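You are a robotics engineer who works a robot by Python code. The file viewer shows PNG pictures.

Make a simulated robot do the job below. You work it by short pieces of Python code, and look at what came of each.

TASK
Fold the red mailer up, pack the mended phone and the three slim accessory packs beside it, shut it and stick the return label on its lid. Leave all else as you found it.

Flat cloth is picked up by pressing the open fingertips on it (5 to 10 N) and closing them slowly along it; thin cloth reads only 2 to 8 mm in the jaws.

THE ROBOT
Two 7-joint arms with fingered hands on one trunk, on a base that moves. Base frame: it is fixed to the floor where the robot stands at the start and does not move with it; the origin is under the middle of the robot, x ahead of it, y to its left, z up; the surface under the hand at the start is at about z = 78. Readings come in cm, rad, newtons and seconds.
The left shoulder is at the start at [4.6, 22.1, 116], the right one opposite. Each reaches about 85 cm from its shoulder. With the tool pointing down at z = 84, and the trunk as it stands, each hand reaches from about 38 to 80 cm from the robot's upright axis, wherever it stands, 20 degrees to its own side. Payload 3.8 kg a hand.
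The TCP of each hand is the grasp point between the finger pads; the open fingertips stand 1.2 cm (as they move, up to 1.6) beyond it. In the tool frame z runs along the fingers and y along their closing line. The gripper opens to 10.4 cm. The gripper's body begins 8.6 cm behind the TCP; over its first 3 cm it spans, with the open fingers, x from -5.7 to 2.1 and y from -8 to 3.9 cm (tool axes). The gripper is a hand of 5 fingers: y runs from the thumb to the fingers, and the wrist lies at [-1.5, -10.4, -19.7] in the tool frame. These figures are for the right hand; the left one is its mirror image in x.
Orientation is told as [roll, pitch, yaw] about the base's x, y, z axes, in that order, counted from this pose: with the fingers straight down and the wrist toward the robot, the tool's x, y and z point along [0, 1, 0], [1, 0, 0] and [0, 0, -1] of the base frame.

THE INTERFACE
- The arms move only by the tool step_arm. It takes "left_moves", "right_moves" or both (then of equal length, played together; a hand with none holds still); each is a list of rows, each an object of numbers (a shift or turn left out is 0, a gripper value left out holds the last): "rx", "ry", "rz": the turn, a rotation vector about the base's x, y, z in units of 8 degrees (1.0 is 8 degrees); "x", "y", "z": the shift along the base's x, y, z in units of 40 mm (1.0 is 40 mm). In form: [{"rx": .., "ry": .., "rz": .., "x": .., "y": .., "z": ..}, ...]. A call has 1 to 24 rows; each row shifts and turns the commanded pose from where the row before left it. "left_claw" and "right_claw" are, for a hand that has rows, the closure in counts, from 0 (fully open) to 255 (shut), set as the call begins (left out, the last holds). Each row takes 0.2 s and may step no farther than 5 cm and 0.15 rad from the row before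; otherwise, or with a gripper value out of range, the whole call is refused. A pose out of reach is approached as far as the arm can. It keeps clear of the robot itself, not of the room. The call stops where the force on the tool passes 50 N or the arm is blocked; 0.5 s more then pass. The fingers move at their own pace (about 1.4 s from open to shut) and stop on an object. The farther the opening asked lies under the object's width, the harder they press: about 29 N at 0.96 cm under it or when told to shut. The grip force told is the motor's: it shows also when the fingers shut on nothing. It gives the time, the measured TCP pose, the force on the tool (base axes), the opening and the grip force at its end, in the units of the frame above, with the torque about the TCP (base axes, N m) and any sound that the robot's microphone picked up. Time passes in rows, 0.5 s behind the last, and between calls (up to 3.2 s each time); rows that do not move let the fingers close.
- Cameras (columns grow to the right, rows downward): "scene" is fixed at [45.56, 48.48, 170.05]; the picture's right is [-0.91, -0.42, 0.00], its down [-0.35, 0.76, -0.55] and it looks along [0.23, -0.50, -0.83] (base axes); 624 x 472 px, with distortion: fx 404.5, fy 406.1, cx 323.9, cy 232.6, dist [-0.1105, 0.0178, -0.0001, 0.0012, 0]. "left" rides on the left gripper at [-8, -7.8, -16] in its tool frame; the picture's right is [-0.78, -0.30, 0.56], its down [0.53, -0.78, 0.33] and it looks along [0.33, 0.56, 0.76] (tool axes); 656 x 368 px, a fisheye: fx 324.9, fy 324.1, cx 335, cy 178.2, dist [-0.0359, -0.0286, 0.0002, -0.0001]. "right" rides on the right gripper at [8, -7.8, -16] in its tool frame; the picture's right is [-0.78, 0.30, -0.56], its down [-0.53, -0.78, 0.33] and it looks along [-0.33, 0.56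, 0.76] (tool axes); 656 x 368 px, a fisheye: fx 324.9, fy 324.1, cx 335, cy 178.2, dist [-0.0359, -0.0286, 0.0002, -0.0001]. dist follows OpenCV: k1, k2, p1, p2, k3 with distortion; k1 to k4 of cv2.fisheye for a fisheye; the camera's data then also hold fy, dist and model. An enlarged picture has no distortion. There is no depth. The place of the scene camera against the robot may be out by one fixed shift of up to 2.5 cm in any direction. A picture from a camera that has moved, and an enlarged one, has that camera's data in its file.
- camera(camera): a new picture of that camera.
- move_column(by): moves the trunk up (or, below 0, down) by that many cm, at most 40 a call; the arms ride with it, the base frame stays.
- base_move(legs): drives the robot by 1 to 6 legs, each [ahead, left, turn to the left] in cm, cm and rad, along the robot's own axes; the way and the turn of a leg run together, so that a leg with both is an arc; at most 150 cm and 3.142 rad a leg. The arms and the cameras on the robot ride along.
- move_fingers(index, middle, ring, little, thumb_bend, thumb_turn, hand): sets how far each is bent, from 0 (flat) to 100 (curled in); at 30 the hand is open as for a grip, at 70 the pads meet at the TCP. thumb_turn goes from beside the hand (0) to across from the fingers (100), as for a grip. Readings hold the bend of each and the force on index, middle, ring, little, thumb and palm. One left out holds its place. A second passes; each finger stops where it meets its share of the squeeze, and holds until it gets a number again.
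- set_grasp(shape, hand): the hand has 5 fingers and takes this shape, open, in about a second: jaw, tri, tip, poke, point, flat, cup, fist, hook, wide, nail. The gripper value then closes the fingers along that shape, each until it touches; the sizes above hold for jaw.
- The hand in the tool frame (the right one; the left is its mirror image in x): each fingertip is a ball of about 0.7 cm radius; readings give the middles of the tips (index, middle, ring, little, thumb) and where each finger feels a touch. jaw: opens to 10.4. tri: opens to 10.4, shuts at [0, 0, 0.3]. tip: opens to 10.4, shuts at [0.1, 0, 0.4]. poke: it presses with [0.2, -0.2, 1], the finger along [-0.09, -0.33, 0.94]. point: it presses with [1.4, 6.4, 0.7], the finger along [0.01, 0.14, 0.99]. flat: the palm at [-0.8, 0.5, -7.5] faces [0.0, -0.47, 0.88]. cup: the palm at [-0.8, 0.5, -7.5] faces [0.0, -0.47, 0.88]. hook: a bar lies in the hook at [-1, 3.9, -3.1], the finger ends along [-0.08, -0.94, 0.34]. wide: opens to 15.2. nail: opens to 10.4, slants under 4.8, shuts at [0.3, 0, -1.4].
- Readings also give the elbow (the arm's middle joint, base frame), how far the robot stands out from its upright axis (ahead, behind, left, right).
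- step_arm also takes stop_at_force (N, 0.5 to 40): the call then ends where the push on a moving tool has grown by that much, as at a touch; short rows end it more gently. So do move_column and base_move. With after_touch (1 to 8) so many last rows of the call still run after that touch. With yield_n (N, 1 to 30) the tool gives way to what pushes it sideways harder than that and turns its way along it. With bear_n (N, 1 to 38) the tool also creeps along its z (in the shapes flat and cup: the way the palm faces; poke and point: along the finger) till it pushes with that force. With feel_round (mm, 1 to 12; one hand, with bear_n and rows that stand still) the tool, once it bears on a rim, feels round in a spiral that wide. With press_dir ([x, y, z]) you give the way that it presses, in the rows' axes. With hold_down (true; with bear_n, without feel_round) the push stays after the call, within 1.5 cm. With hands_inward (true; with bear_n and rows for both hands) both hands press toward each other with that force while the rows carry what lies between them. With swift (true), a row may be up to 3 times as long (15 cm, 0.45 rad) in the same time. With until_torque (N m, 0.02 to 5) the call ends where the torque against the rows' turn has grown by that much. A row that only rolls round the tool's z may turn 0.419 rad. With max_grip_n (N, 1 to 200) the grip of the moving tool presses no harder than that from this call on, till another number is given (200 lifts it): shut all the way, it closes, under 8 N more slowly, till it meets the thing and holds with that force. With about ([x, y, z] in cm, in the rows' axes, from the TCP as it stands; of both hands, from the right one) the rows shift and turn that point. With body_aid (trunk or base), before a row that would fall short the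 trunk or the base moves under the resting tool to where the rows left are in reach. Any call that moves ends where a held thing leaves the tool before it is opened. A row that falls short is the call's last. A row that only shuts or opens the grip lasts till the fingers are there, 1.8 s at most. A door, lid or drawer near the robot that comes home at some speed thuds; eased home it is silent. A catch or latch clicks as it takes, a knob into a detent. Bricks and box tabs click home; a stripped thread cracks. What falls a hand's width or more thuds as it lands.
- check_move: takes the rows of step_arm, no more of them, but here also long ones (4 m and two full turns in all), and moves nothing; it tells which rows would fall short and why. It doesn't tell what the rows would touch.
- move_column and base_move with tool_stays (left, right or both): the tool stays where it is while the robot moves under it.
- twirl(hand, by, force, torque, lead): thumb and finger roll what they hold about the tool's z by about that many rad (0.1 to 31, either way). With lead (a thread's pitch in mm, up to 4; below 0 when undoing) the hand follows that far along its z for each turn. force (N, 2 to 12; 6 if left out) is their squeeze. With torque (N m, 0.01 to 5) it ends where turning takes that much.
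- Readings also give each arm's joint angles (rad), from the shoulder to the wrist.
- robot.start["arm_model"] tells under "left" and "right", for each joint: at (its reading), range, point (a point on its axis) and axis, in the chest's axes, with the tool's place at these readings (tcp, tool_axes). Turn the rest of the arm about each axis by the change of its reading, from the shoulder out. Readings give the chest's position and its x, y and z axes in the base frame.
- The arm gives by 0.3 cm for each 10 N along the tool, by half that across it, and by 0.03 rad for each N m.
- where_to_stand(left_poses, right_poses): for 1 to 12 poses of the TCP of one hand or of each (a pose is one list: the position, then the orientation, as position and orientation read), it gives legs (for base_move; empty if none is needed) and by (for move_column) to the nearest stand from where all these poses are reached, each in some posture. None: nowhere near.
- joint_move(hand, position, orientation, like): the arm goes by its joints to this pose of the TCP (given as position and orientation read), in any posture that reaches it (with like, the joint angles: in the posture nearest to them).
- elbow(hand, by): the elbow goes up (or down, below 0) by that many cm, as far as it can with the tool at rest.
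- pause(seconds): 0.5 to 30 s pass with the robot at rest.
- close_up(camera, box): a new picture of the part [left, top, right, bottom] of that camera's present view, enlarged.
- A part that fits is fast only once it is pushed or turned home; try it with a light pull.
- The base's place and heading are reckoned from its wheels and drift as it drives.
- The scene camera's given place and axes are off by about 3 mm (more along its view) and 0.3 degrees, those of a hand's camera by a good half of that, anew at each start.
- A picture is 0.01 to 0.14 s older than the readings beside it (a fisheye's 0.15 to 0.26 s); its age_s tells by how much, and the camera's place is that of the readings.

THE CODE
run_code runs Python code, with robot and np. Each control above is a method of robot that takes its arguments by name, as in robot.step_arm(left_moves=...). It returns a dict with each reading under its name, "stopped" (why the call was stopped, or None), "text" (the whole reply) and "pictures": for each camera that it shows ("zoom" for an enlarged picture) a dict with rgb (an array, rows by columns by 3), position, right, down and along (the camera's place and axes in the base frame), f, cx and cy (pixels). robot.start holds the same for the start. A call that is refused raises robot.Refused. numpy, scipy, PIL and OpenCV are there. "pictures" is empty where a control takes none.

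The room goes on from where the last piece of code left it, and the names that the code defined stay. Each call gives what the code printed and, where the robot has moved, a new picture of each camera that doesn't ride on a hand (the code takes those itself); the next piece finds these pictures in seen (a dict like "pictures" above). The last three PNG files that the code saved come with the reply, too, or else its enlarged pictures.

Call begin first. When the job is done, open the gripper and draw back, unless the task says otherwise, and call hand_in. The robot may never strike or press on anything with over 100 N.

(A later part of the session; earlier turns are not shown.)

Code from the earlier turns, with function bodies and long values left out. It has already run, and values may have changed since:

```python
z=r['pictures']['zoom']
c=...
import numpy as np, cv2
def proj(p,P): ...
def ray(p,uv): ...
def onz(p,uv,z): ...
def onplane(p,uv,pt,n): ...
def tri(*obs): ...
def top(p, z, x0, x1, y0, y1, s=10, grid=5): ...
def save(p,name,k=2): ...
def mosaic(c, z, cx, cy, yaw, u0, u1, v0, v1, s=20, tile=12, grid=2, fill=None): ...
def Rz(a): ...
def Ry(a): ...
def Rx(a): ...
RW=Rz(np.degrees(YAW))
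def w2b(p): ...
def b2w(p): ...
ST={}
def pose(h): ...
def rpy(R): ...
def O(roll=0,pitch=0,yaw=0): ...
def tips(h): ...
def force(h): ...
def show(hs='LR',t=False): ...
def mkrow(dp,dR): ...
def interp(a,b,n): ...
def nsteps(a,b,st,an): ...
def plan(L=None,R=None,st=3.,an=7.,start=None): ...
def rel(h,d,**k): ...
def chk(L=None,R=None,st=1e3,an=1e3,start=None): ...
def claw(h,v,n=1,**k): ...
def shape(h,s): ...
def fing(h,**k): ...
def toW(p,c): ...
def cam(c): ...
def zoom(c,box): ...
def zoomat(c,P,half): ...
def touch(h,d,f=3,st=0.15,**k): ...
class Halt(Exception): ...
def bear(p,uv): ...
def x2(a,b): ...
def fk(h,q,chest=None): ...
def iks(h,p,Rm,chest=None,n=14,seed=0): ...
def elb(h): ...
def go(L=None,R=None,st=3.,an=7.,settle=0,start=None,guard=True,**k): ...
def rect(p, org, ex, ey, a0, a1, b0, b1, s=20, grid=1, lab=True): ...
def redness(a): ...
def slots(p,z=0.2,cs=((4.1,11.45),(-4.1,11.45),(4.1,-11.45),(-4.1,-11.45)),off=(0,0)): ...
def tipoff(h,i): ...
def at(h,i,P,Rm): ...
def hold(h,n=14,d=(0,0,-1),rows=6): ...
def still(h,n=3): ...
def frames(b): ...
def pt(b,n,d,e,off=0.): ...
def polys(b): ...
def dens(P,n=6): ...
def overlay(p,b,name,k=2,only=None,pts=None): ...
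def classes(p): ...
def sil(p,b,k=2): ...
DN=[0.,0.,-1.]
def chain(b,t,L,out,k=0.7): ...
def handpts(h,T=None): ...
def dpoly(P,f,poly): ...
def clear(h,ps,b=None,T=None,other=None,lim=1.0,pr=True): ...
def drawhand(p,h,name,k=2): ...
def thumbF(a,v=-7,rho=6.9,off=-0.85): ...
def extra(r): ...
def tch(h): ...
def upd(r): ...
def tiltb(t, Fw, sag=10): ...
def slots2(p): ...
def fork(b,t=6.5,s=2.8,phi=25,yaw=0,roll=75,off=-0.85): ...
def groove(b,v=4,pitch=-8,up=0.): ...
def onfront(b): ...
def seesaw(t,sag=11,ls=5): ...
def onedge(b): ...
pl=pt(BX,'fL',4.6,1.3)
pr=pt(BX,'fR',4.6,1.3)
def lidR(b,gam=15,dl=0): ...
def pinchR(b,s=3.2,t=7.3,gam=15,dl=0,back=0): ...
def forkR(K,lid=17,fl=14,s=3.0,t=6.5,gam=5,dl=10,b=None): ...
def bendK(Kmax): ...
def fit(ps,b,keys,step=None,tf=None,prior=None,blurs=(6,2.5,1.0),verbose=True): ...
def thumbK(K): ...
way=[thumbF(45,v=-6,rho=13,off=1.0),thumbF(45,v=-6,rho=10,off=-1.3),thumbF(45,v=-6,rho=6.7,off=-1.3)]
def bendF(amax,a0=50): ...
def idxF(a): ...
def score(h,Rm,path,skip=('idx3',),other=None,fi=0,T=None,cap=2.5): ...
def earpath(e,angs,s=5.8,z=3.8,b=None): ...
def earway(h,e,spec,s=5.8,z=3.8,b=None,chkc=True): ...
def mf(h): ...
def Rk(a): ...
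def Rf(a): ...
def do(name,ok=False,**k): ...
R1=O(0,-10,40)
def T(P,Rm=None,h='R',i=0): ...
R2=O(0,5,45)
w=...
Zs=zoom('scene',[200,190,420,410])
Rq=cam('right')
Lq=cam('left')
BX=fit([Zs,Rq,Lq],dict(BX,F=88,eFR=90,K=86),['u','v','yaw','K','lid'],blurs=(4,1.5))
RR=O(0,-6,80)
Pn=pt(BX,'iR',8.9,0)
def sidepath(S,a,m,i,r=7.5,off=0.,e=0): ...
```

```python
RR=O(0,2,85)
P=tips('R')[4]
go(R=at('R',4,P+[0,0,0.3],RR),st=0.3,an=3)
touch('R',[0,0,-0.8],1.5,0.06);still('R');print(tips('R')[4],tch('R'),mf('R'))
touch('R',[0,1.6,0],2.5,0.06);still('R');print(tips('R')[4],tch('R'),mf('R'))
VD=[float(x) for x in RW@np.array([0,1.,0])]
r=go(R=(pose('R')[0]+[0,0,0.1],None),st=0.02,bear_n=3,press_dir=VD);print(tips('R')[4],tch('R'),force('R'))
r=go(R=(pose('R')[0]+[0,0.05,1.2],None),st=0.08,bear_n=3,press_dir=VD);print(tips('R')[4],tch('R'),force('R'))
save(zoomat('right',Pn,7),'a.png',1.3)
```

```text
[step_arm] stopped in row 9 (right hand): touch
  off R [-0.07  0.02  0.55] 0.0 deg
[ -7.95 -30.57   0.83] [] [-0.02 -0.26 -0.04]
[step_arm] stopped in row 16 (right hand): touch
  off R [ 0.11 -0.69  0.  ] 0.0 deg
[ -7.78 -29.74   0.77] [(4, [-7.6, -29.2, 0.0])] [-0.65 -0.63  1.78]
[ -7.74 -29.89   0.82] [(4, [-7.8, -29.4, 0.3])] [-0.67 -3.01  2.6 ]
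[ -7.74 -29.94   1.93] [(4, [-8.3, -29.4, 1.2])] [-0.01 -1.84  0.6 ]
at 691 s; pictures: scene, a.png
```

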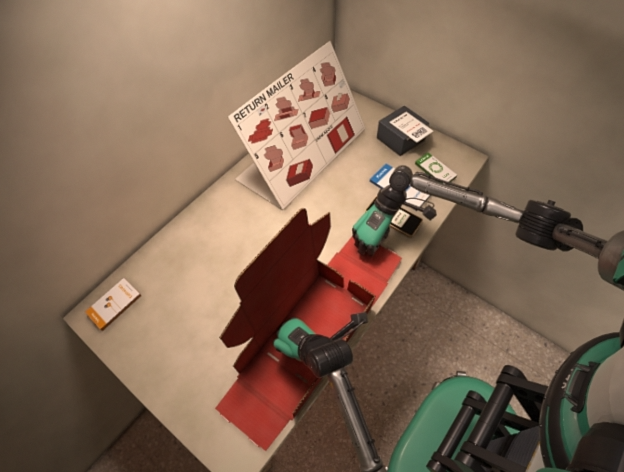

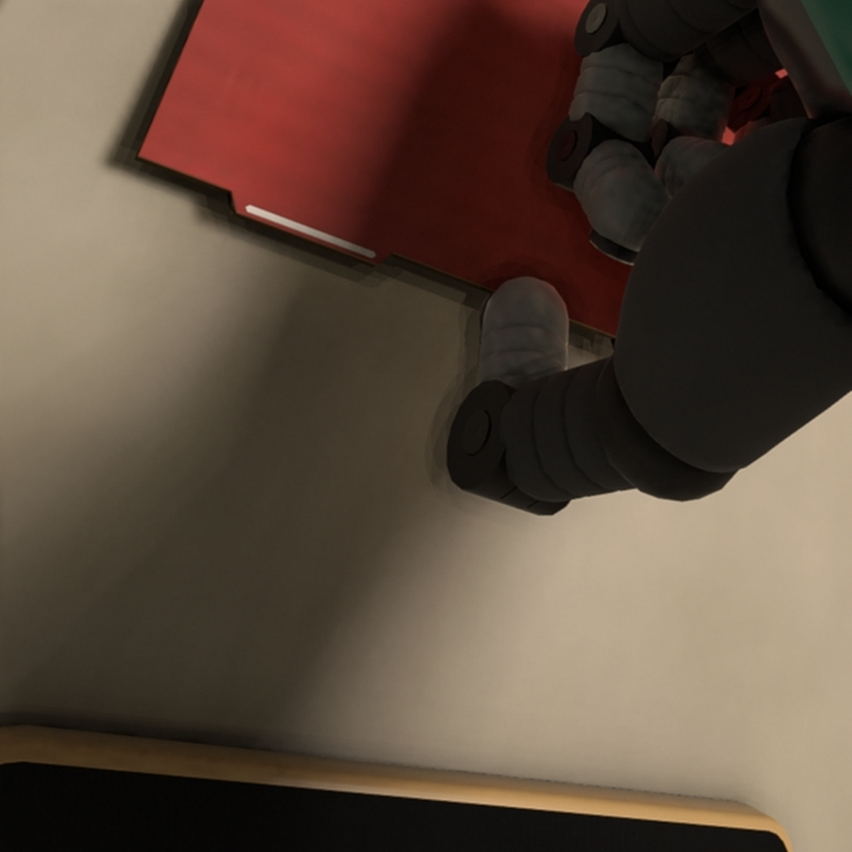

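```python
H=pt(BX,'sR',0,0);dv=-frames(BX)['sR'][1]
def arcd(a0,a1,r=15.85): 
    a0,a1=np.radians([a0,a1]);return dv*r*(np.cos(a0)-np.cos(a1))+np.array([0,0,r*(np.sin(a1)-np.sin(a0))])
for a0,a1 in ((4.3,12),(12,20),(20,28)):
    p=pose('R')[0]
    r=go(R=[(p+arcd(a0,(a0+a1)/2),None),(p+arcd(a0,a1),None)],st=0.12,bear_n=2.6,press_dir=VD);print(a1,tips('R')[4],tch('R'),force('R'))
    if not tch('R'): break
Zs=zoom('scene',[220,170,440,390]);Rq=cam('right')
bt=fit([Zs,Rq],dict(BX,sR=20,mR=4,iR=4),['u','v','yaw','sR','iR'],blurs=(4,1.5))
overlay(Zs,bt,'a.png',1.7);overlay(Rq,bt,'c.png')
```

```text
12 [ -7.68 -29.31   4.25] [] [ 0.55 -0.19 -0.5 ]
fit 18.5 {'u': -8.59, 'v': -1.38, 'yaw': 1.68, 'sR': 1.01, 'iR': -7.0}
at 696 s; pictures: scene, a.png, c.png
```

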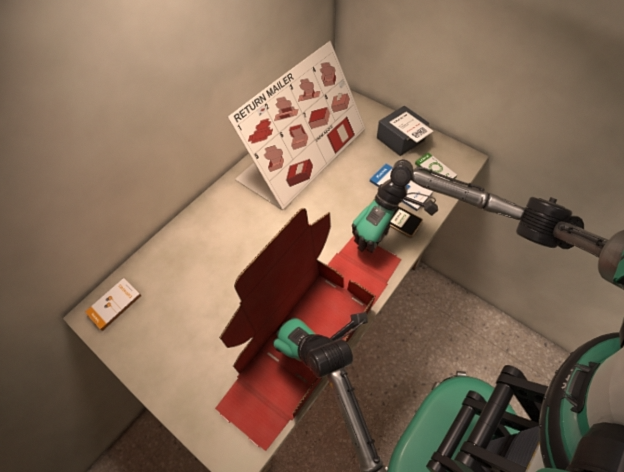

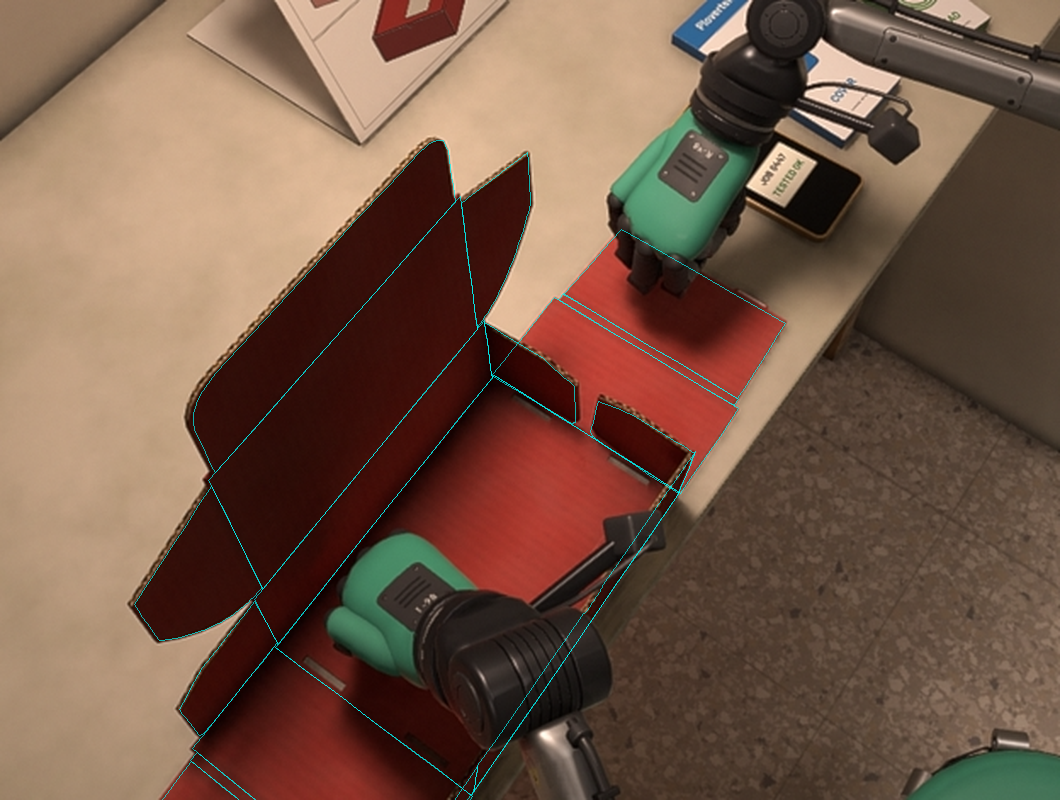

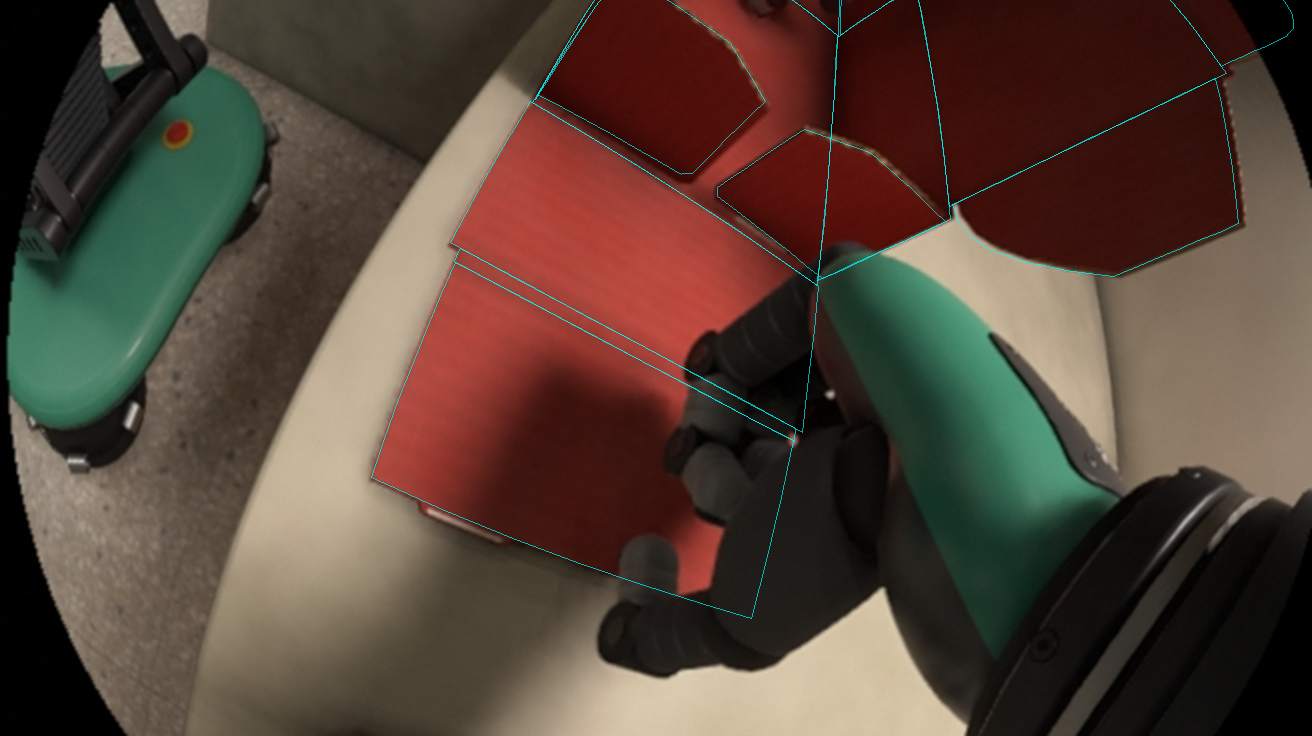

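```python
hold('L',3.5,rows=5)
Pf=pt(BX,'iR',4.5,9.0)
go(R=at('R',4,Pf+[0,0,4],RR));go(R=at('R',4,Pf+[0,0,1.3],RR),st=1,stop_at_force=4)
touch('R',[0,0,-1.0],1.5,0.08);print(tips('R')[4],tch('R'))
c=tips('L')[0];P=tips('R')[4]
way=[at('R',4,np.r_[(Rz(-a)@(P-c)+c)[:2],P[2]],RR) for a in (4,8,13.5)]
go(R=way,st=0.3,bear_n=1.5,press_dir=DN);print(tch('R'),force('R'))
rel('R',[1,0,4])
Zs=zoom('scene',[200,190,440,430]);Rq=cam('right')
BX=fit([Zs,Rq],dict(BX,yaw=-9,u=-9.6),['u','v','yaw','K'],blurs=(6,3,1.5))
overlay(Zs,BX,'a.png',1.7);print(pt(BX,'iR',7.5,-7.15))
```

```text
[step_arm] right hand out of reach, approached as far as the arm can: row 4 (row 4: the arm is stretched; short by 2.2 cm and 0.0 rad)
L p [-8.49  4.52  1.32] rpy [-0.1  0.  -7.8] F [-0.1 -0.8  3.9] w 0.01 ff [3.6, 0.0, 0.1, 0.0, 0.0, 0.0] q [ 0.54  0.39 -0.49  1.71  0.3  -1.28  0.4 ] elb [-47.  22.  13.]
R p [ -0.72 -23.9    2.6 ] rpy [-0.2  2.1 84.9] F [-0.   0.1  0. ] w 1.67 ff [0.0, 0.1, 0.0, 0.0, 0.1, 0.1] q [ 1.37  0.1  -0.72  0.21  1.34 -1.36 -1.58] elb [-32. -33.  31.]
Traceback (most recent call last):
  File "code76", line 4, in <module>
    go(R=at('R',4,Pf+[0,0,4],RR));go(R=at('R',4,Pf+[0,0,1.3],RR),st=1,stop_at_force=4)
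    ~~^^^^^^^^^^^^^^^^^^^^^^^^^^^
  File "code13", line 43, in go
    r=do('step_arm',**{HN[h]+'_moves':rows[h][i:i+m] for h in rows},**k);i+=m
  File "code68", line 7, in do
    show(); raise Halt(str(s))
            ^^^^^^^^^^^^^^^^^^
Halt: None
at 698 s; pictures: scene
```

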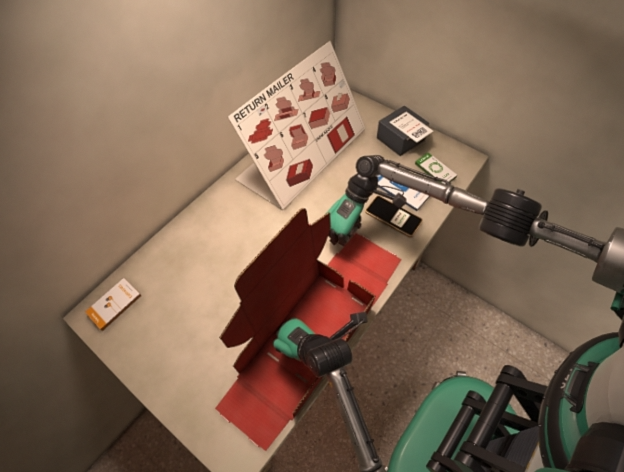

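```python
R3=O(0,0,45)
Pf=pt(BX,'iR',6.2,8.8)
w=[at('R',4,Pf+[-2.5,0,4],R3),at('R',4,Pf+[0,0,4],R3),at('R',4,Pf+[0,0,1.3],R3)]
for x in w: clear('R',x,BX,other=pose('L'),lim=2)
go(R=w[:2]);go(R=w[2],st=1,stop_at_force=4)
touch('R',[0,0,-1.0],1.5,0.08);print(tips('R')[4],tch('R'))
c=tips('L')[0];P=tips('R')[4]
way=[at('R',4,np.r_[(Rz(-a)@(P-c)+c)[:2],P[2]],R3) for a in (4,8,13)]
go(R=way,st=0.3,bear_n=1.5,press_dir=DN);print(tch('R'),force('R'))
rel('R',[1,0,4])
Zs=zoom('scene',[200,190,440,430]);Rq=cam('right')
BX=fit([Zs,Rq],dict(BX,yaw=-9,u=-9.6),['u','v','yaw','K'],blurs=(6,3,1.5))
overlay(Zs,BX,'a.png',1.7);print(pt(BX,'iR',7.5,-7.15))
```

```text
R [  0.6 -25.6   2.6] 
    R [  3.1 -25.6   2.6] 
    R [  3.1 -25.6  -0.1] table/th3:0.75 iR/th3:1.13 iR/th2:1.31 table/th2:1.61
[step_arm] stopped in row 9 (right hand): touch
  off R [ 0.11 -0.1   0.52] 0.0 deg
[  0.9  -27.67   0.8 ] []
[(4, [-7.0, -29.3, 0.2])] [0.73 0.88 2.2 ]
fit 28.3 {'u': -9.82, 'v': -0.99, 'yaw': -9.13, 'K': 87.95}
[-21.31 -27.45   0.1 ]
at 711 s; pictures: scene, a.png
```

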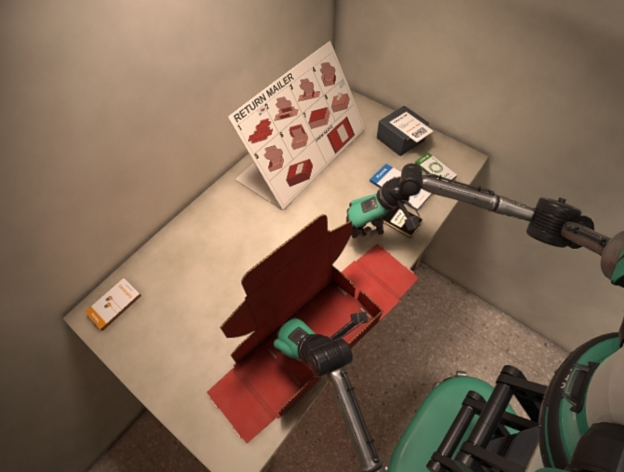

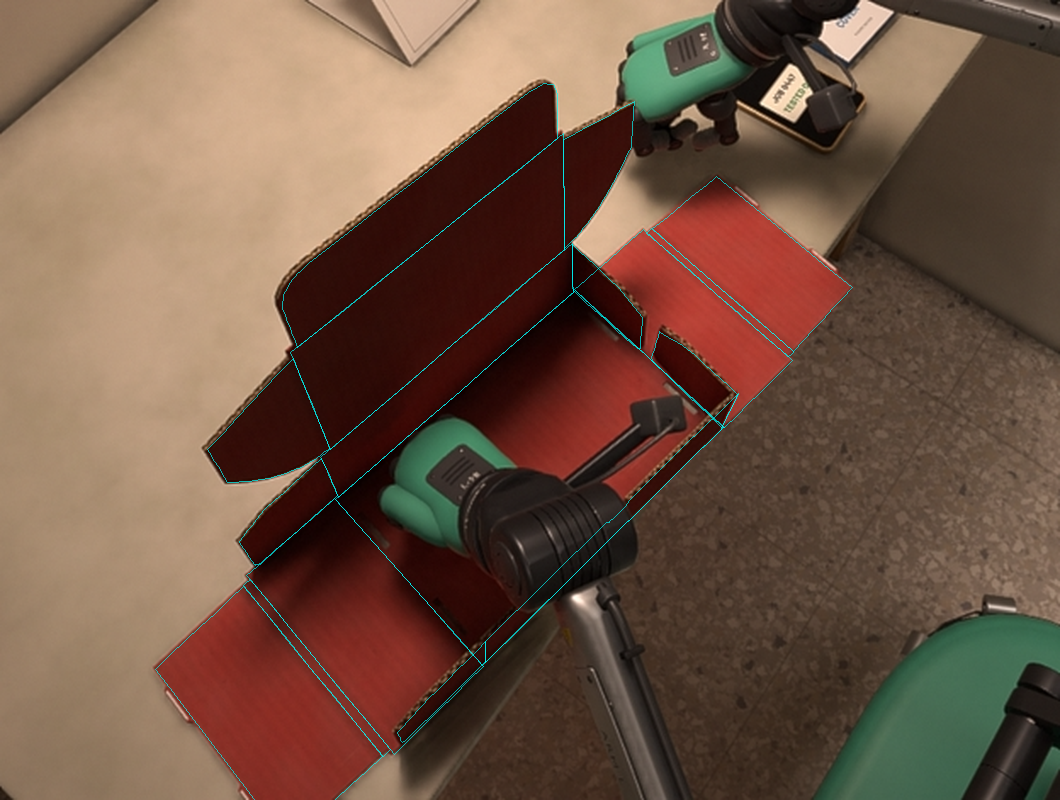

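```python
hold('L',14,rows=6)
RR=O(0,-24,58)
def thS(a,m,i,r=6.7,e=-6,off=-0.85,Rm=None,S='R',h='R'): return at(h,4,sidepath(S,a,m,i,r,off,e),RR if Rm is None else Rm)
w=[thS(0,0,0,9.6,off=6),thS(0,0,0,9.6,off=-1.25),thS(0,0,0,6.8,off=-1.25)]
for x in w: clear('R',x,BX,other=pose('L'))
R4=O(0,-12,75)
spec=[(8,1,1,-6,RR),(16,2,2,-4,RR),(30,4,4,-1,O(0,-18,68)),(45,4,4,0,R4),(60,4,4,0,R4),(75,4,4,0,R4),(88,5,5,0,R4),(89,15,15,0,R4),(89,30,30,0,R4),(89,45,45,0,R4)]
ws=[thS(a,m,i,6.6,e,Rm=Rm) for a,m,i,e,Rm in spec]
for x,s in zip(ws,spec): clear('R',x,dict(BX,sR=s[0],mR=s[1],iR=s[2]),other=pose('L'))
print(chk(R=w+ws)[:200])
```

```text
R [-18.7 -27.    5.9] 
    R [-18.7 -27.   -1.4] iR/idx2:0.41 iR/idx3:0.46 iR/mid2:0.66 iR/mid3:0.71 table/mid2:0.99
    R [-18.2 -24.2  -1.4] iR/th2:0.19 iR/th3:0.27 iR/idx2:0.39 iR/idx3:0.44 iR/mid2:0.64 iR/mid3:0.69 table/mid2:0.94 table/mid3:0.99
    R [-18.2 -24.    1.4] iR/th3:-0 iR/th2:0.05
    R [-16.1 -23.9   3.7] iR/th3:-0 iR/th2:0.24
    R [-13.4 -22.6   7.2] iR/th3:-0 iR/th2:0.65
    R [-12.5 -20.3   9.9] iR/th3:-0 iR/th2:0.93
    R [-12.  -17.2  12.3] iR/th3:0 iR/idx3:0.92
    R [-11.4 -13.6  13.8] iR/th3:-0 iR/idx3:0.94
    R [-10.8 -10.   14.3] iR/th3:0 iR/idx3:1
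    R [-10.4  -7.4  13.8] iR/th3:0
    R [-9.9 -4.6 11.7] iR/th3:0
    R [-9.7 -3.1  8.4] iR/th3:0 iR/th2:0.48
every row is in reach | right fingertips at the last pose, as now bent (base frame): [[58.9, 15.0, 90.4], [60.5, 15.3, 91.0], [61.7, 14.1, 91.7], [62.6, 13.4, 92.4], [58.8, 14.2, 87.4]]
at 713 s; pictures: scene
```

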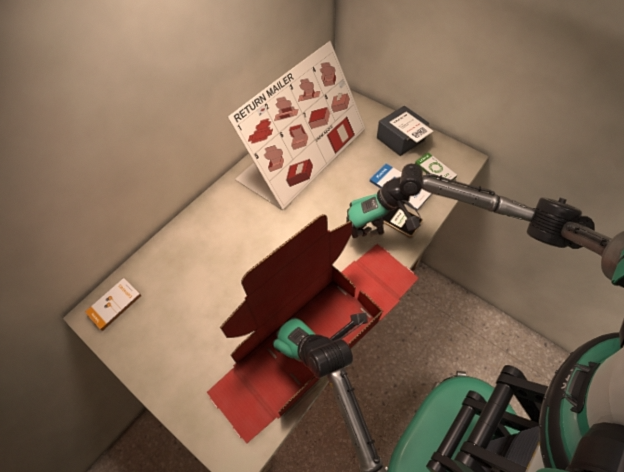

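```python
go(R=w[0]);go(R=w[1],st=0.8,stop_at_force=3);go(R=w[2],st=0.5,stop_at_force=3);print(tch('R'),tips('R')[4])
for x,s in list(zip(ws,spec))[:6]:
    go(R=x,st=0.6,an=3,settle=3,stop_at_force=6);print(s[0],mf('R'),tch('R'))
    if ST['stopped'] or not tch('R'): break
Zs=zoom('scene',[200,190,440,430]);Rq=cam('right');Lq=cam('left')
bt=fit([Zs,Rq,Lq],dict(BX,sR=s[0],mR=4,iR=4),['u','v','yaw','K','sR','iR'],blurs=(4,1.5))
overlay(Zs,bt,'a.png',1.7);overlay(Rq,bt,'b.png');overlay(Lq,bt,'c.png')
```

```text
[] [-20.04 -26.89  -1.23]
8 [-0.13  0.08 -0.36] [(4, [-20.0, -26.4, 2.5])]
16 [-0.56 -0.59 -0.79] [(4, [-18.0, -26.6, 4.5])]
30 [-0.68 -0.59 -0.47] [(4, [-14.8, -25.1, 8.1])]
45 [-0.72 -0.49 -0.43] [(4, [-13.4, -22.7, 11.1])]
60 [-0.13 -0.63 -0.49] [(4, [-12.9, -19.7, 13.5])]
75 [-0.06 -0.99 -0.47] [(4, [-12.3, -15.9, 14.7])]
fit 8.7 {'u': -9.71, 'v': -0.93, 'yaw': -8.88, 'K': 88.17, 'sR': 62.26, 'iR': 28.99}
at 734 s; pictures: scene, a.png, b.png, c.png
```

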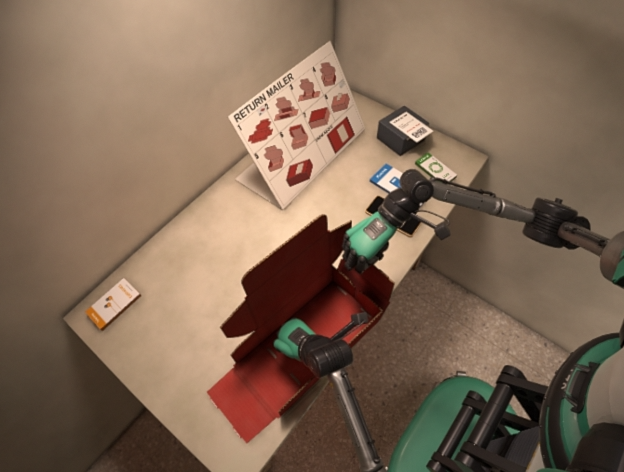

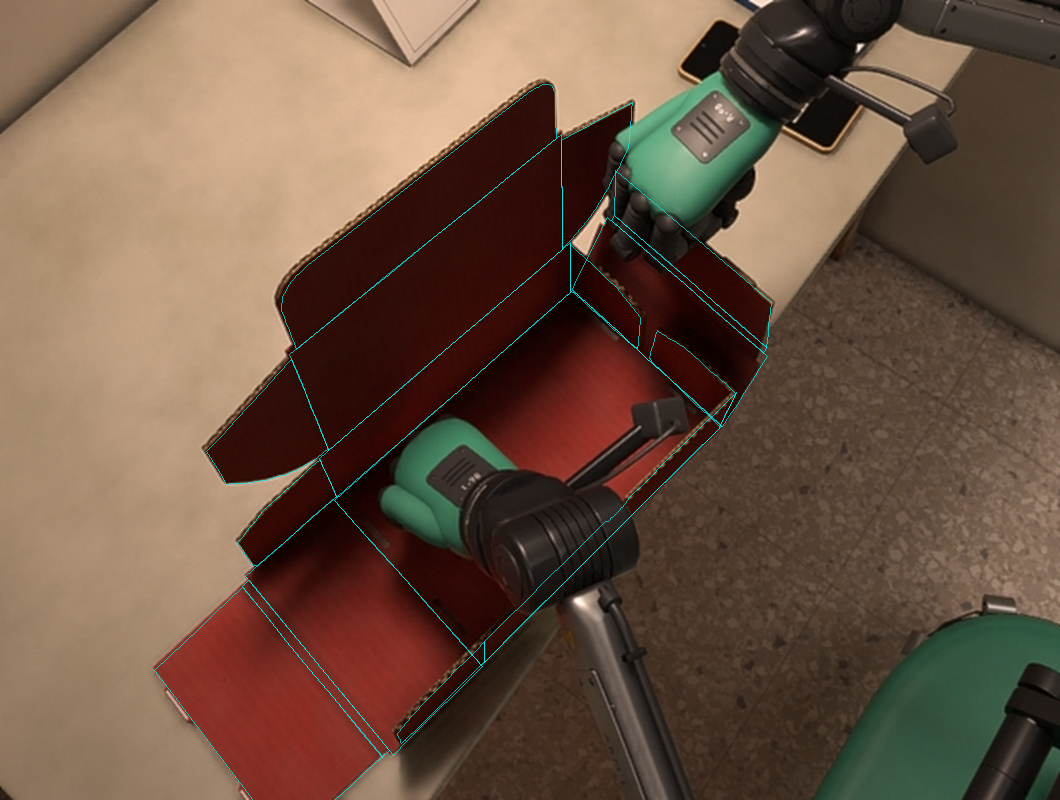

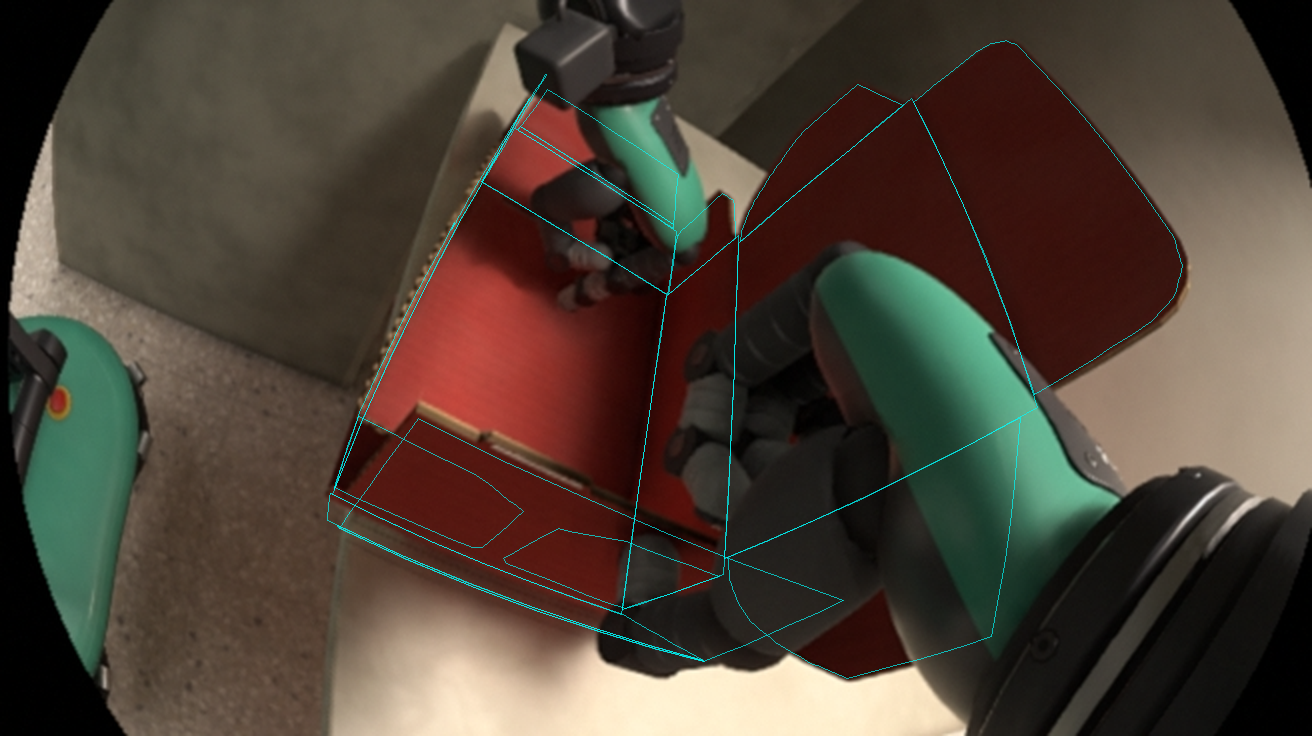

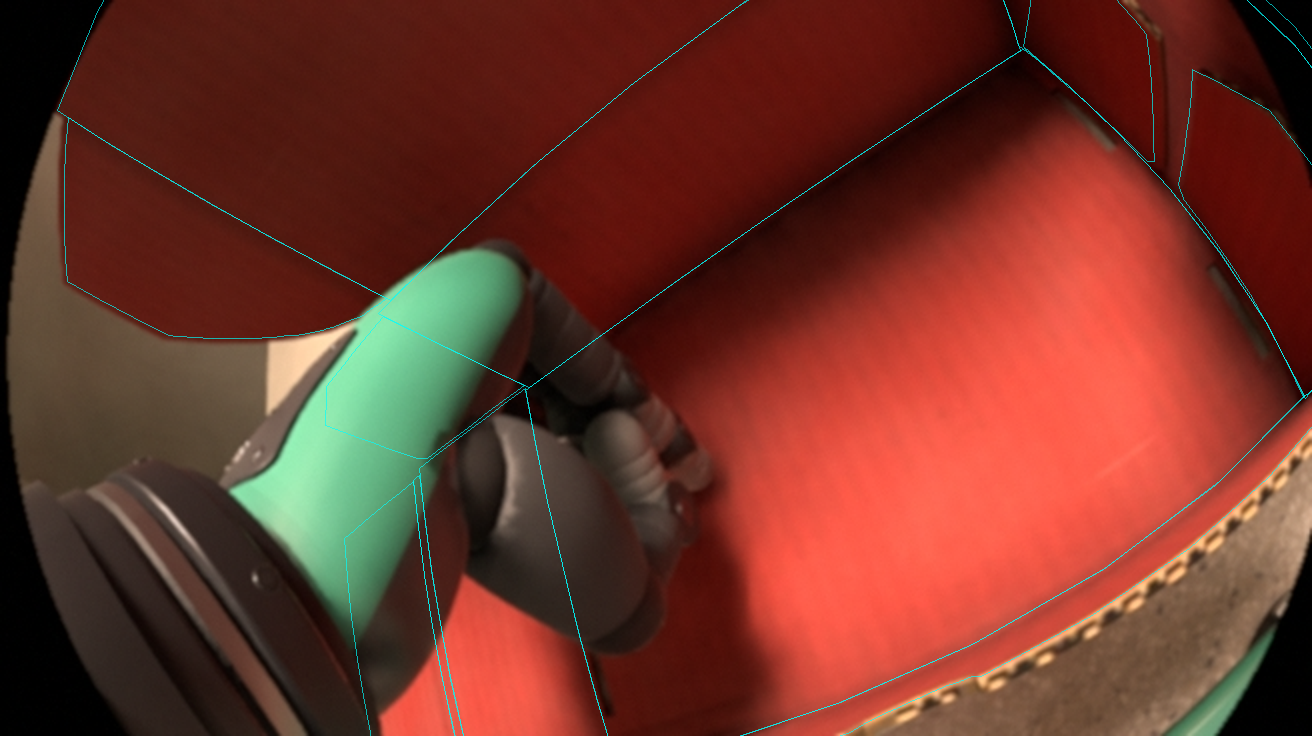

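```python
BX.update(u=bt['u'],v=bt['v'],yaw=bt['yaw'],K=bt['K'])
spec2=[(70,16,16),(80,17,17),(88,19,19),(90,27,27),(90,36,36),(90,45,45)]
for s in spec2:
    go(R=thS(*s,6.2,0,Rm=R4),st=0.5,an=3,settle=3,stop_at_force=6);print(s,mf('R'),tch('R'))
    if ST['stopped'] or not tch('R'): break
Zs=zoom('scene',[220,210,420,410]);Rq=cam('right');Lq=cam('left')
bt=dict(BX,sR=s[0],mR=s[1],iR=s[2])
overlay(Zs,bt,'a.png',1.7);overlay(Rq,bt,'b.png');overlay(Lq,bt,'c.png')
```

```text
(70, 16, 16) [-0.39 -0.69  0.01] [(4, [-11.7, -14.3, 14.2])]
(80, 17, 17) [ 0.06 -1.28  0.11] [(4, [-11.0, -11.7, 13.7])]
(88, 19, 19) [-0.3  -1.56  0.54] [(4, [-10.5, -9.3, 13.2])]
(90, 27, 27) [-0.4  -1.63  1.14] [(4, [-10.3, -7.4, 12.3])]
(90, 36, 36) [-0.59 -0.82  1.53] [(4, [-9.8, -6.3, 10.5])]
(90, 45, 45) [ 0.67 -0.35  1.82] [(4, [-10.3, -6.4, 8.4])]
at 745 s; pictures: scene, a.png, b.png, c.png
```

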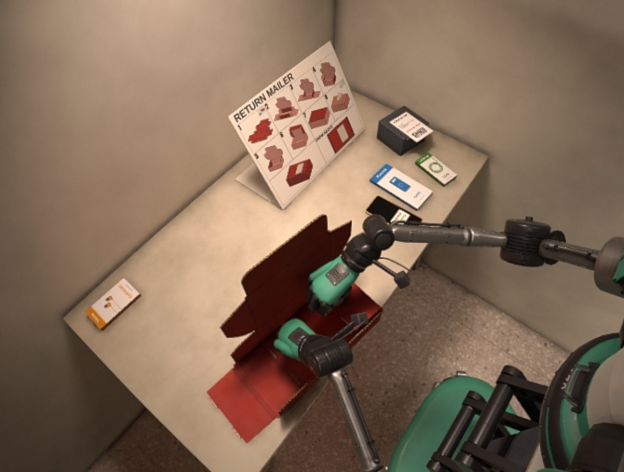

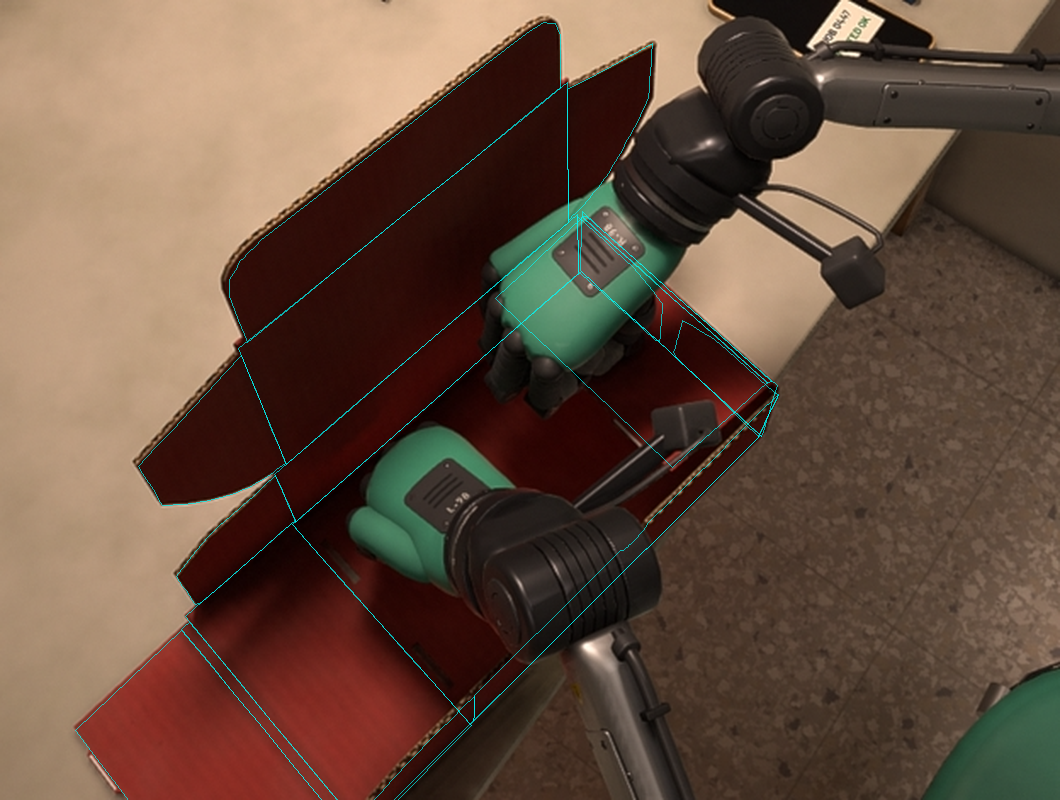

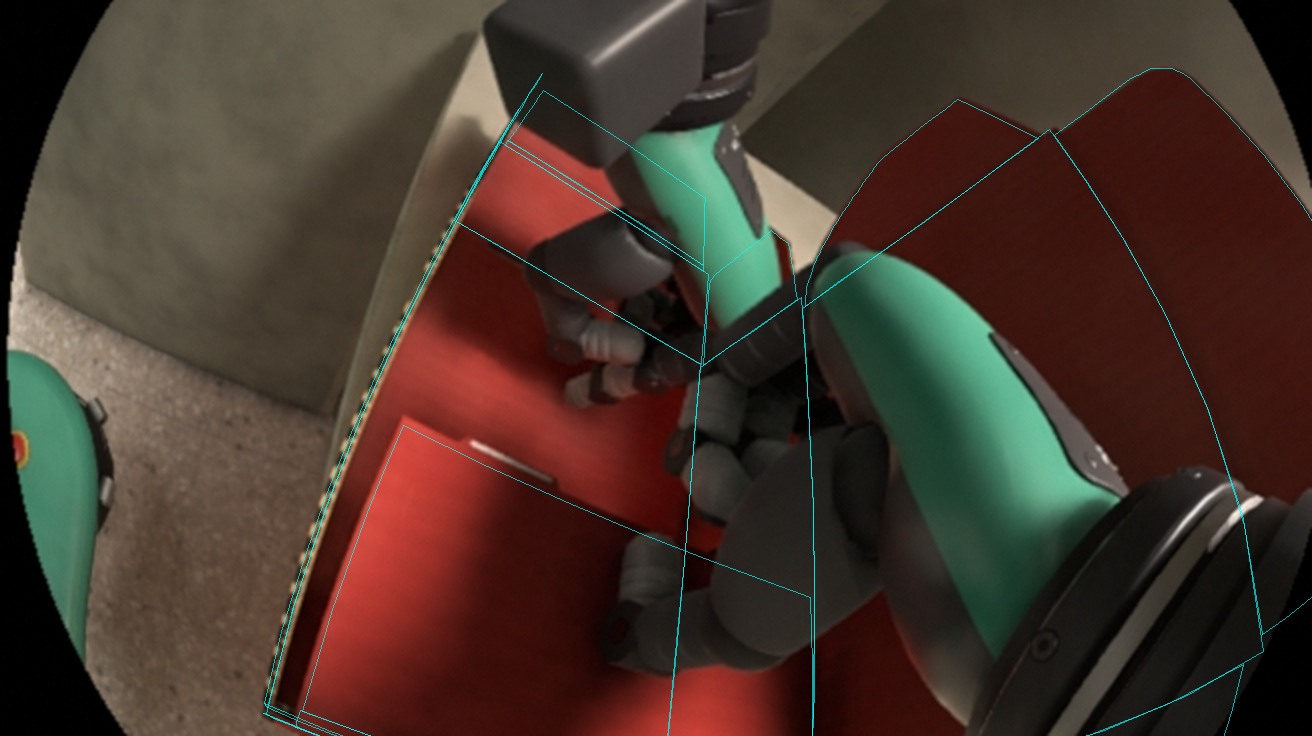

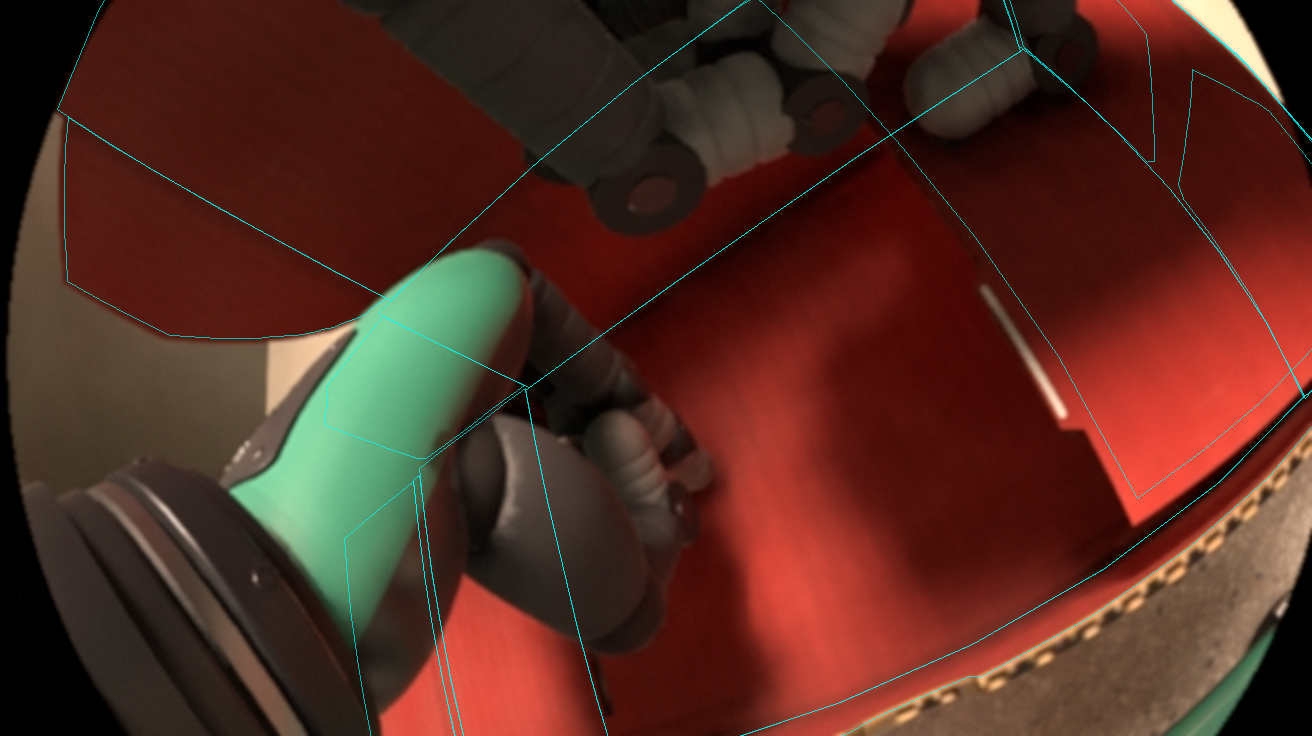

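```python
import inspect
print(BX)
for h in ['left','right']:
    print(h, pose(h), tips(h), force(h))
ps=cam('scene'); pr=cam('right'); pl=cam('left')
z=zoomat('scene',np.array([-8,-3,4.]),100)
save(z,'a.png',1); save(pr,'b.png',2); save(pl,'c.png',2)
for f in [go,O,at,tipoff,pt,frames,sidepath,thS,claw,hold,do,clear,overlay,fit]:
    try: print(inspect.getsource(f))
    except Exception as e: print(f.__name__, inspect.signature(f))
```

```text
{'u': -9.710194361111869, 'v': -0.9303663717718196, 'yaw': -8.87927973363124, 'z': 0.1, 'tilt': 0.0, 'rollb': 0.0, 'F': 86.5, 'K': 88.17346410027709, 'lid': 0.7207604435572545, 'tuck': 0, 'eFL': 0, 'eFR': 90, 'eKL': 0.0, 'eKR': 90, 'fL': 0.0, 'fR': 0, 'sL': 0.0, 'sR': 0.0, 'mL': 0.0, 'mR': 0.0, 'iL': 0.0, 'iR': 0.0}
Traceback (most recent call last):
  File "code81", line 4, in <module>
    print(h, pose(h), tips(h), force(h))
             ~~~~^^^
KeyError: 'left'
at 745 s; pictures: none, as the robot has not moved
```

```python
import inspect
for h in 'LR':
    print(h, pose(h)[0].round(2), tips(h).round(2), force(h))
ps=cam('scene'); pr=cam('right'); pl=cam('left')
z=zoomat('scene',np.array([-8,-3,4.]),100)
save(z,'a.png',1); save(pr,'b.png',2); save(pl,'c.png',2)
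```

```text
L [-8.57  4.43  1.33] [[-8.26  4.21  0.93]
 [-8.89  5.39  6.05]
 [-8.98  7.03  6.92]
 [-9.04  8.17  7.42]
 [-9.06  3.97  5.48]] [-2.2   1.16 14.  ]
R [-9.86 -3.15  8.39] [[-10.92  -5.36  12.25]
 [ -9.38  -4.7   12.94]
 [ -7.89  -5.56  13.6 ]
 [ -6.87  -6.09  14.32]
 [-10.72  -6.1    9.26]] [ 1.28 -0.23  2.3 ]
at 745 s; pictures: a.png, b.png, c.png
```

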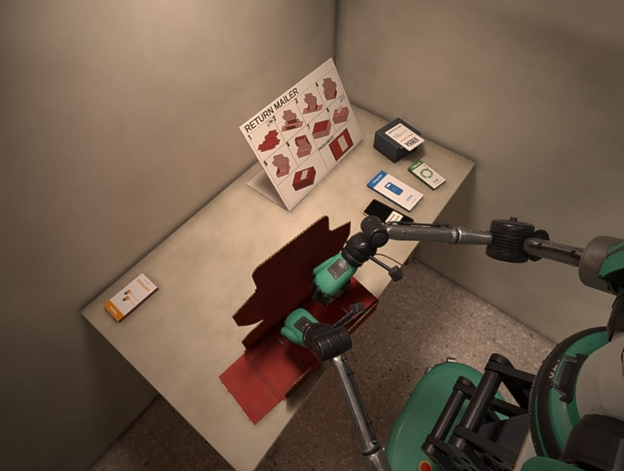

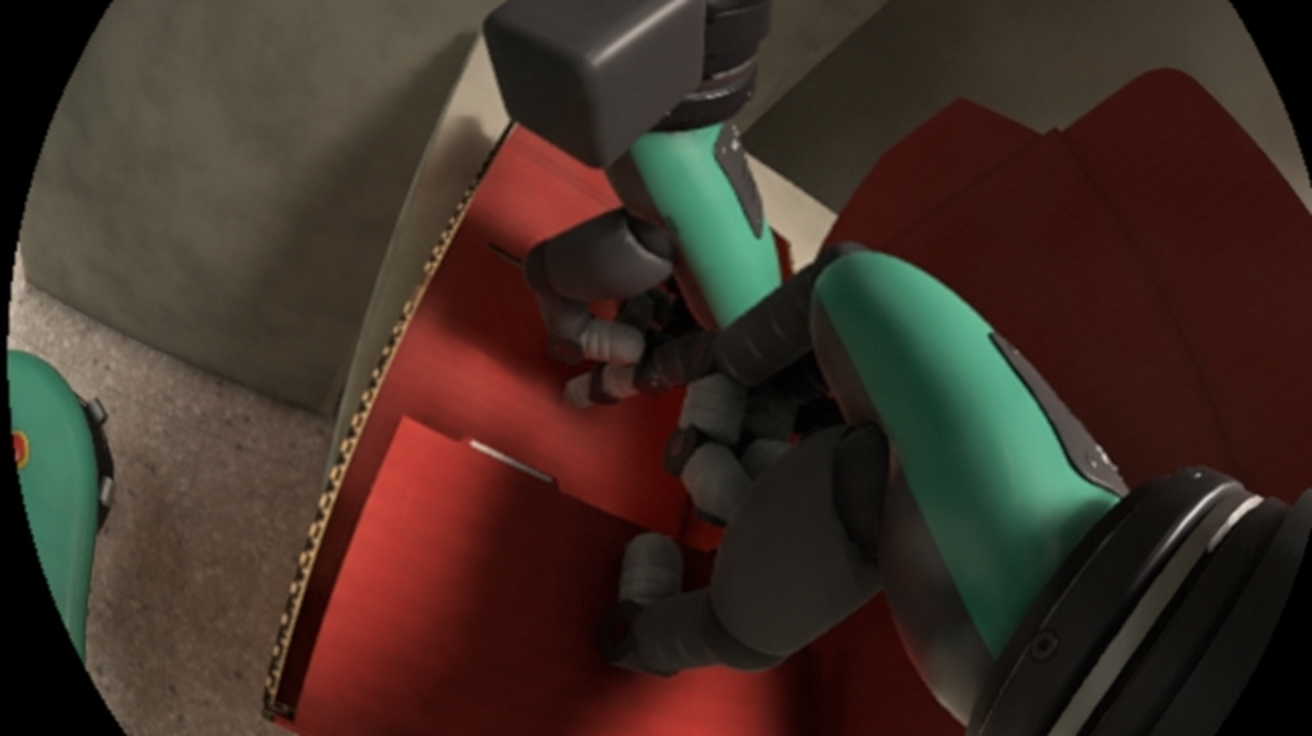

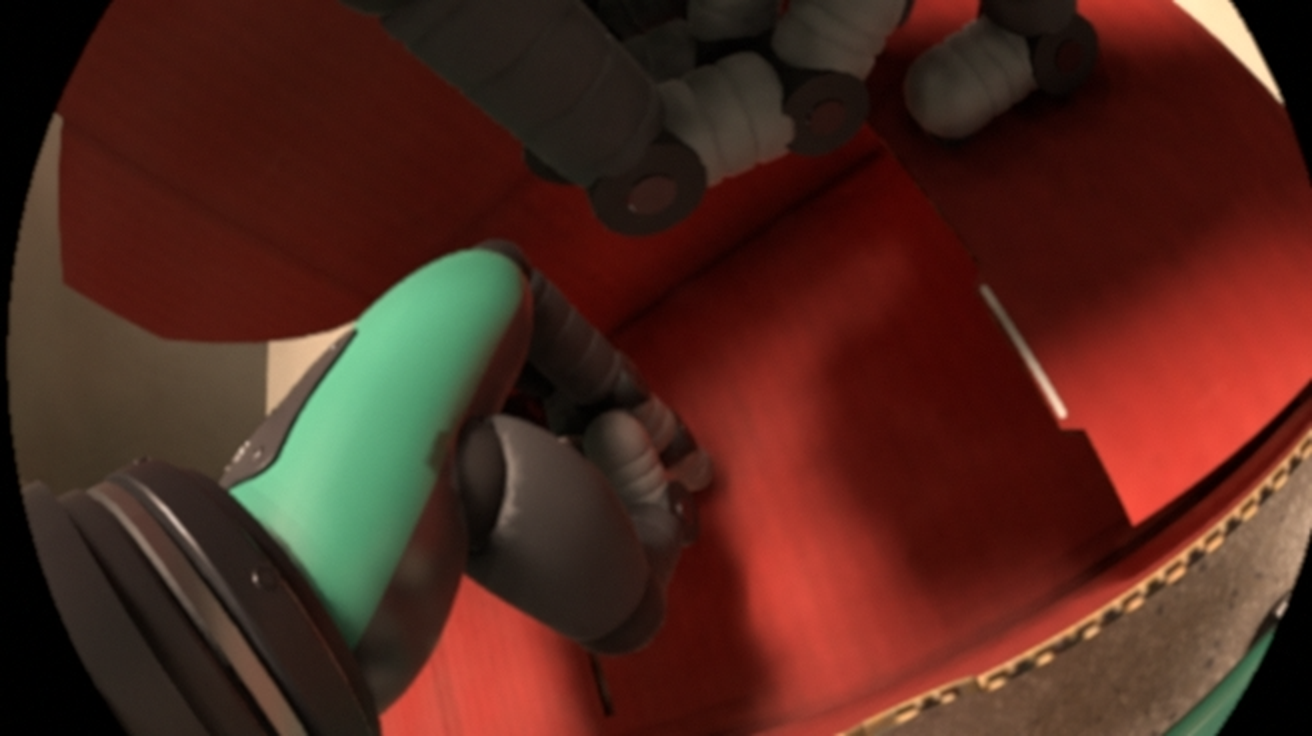

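```python
b=dict(BX,sR=90,mR=45,iR=45)
overlay(pr,b,'b.png',2); overlay(pl,b,'c.png',2)
z=zoomat('scene',np.array([-8,-3,4.]),28); overlay(z,b,'a.png',1.5)
print(ST['right_bend'],ST['right_fingertips'],ST['right_joint angles'])
print(sidepath('R',90,45,45,6.0,-0.85,0), sidepath('R',90,90,90,5.0,-0.85,0))
```

```text
[92.0, 93.0, 95.0, 96.0, 41.0, 100.0] [[0.43, -1.56, -4.28], [-0.89, -0.4, -4.73], [-2.56, -0.69, -5.46], [-3.68, -0.79, -6.21], [0.05, -2.83, -1.49]] [0.99, 0.284, -0.869, 1.363, 1.272, -1.066, -0.644]
[-10.58  -6.49   9.17] [-11.35 -11.4    2.9 ]
at 745 s; pictures: b.png, c.png, a.png
```

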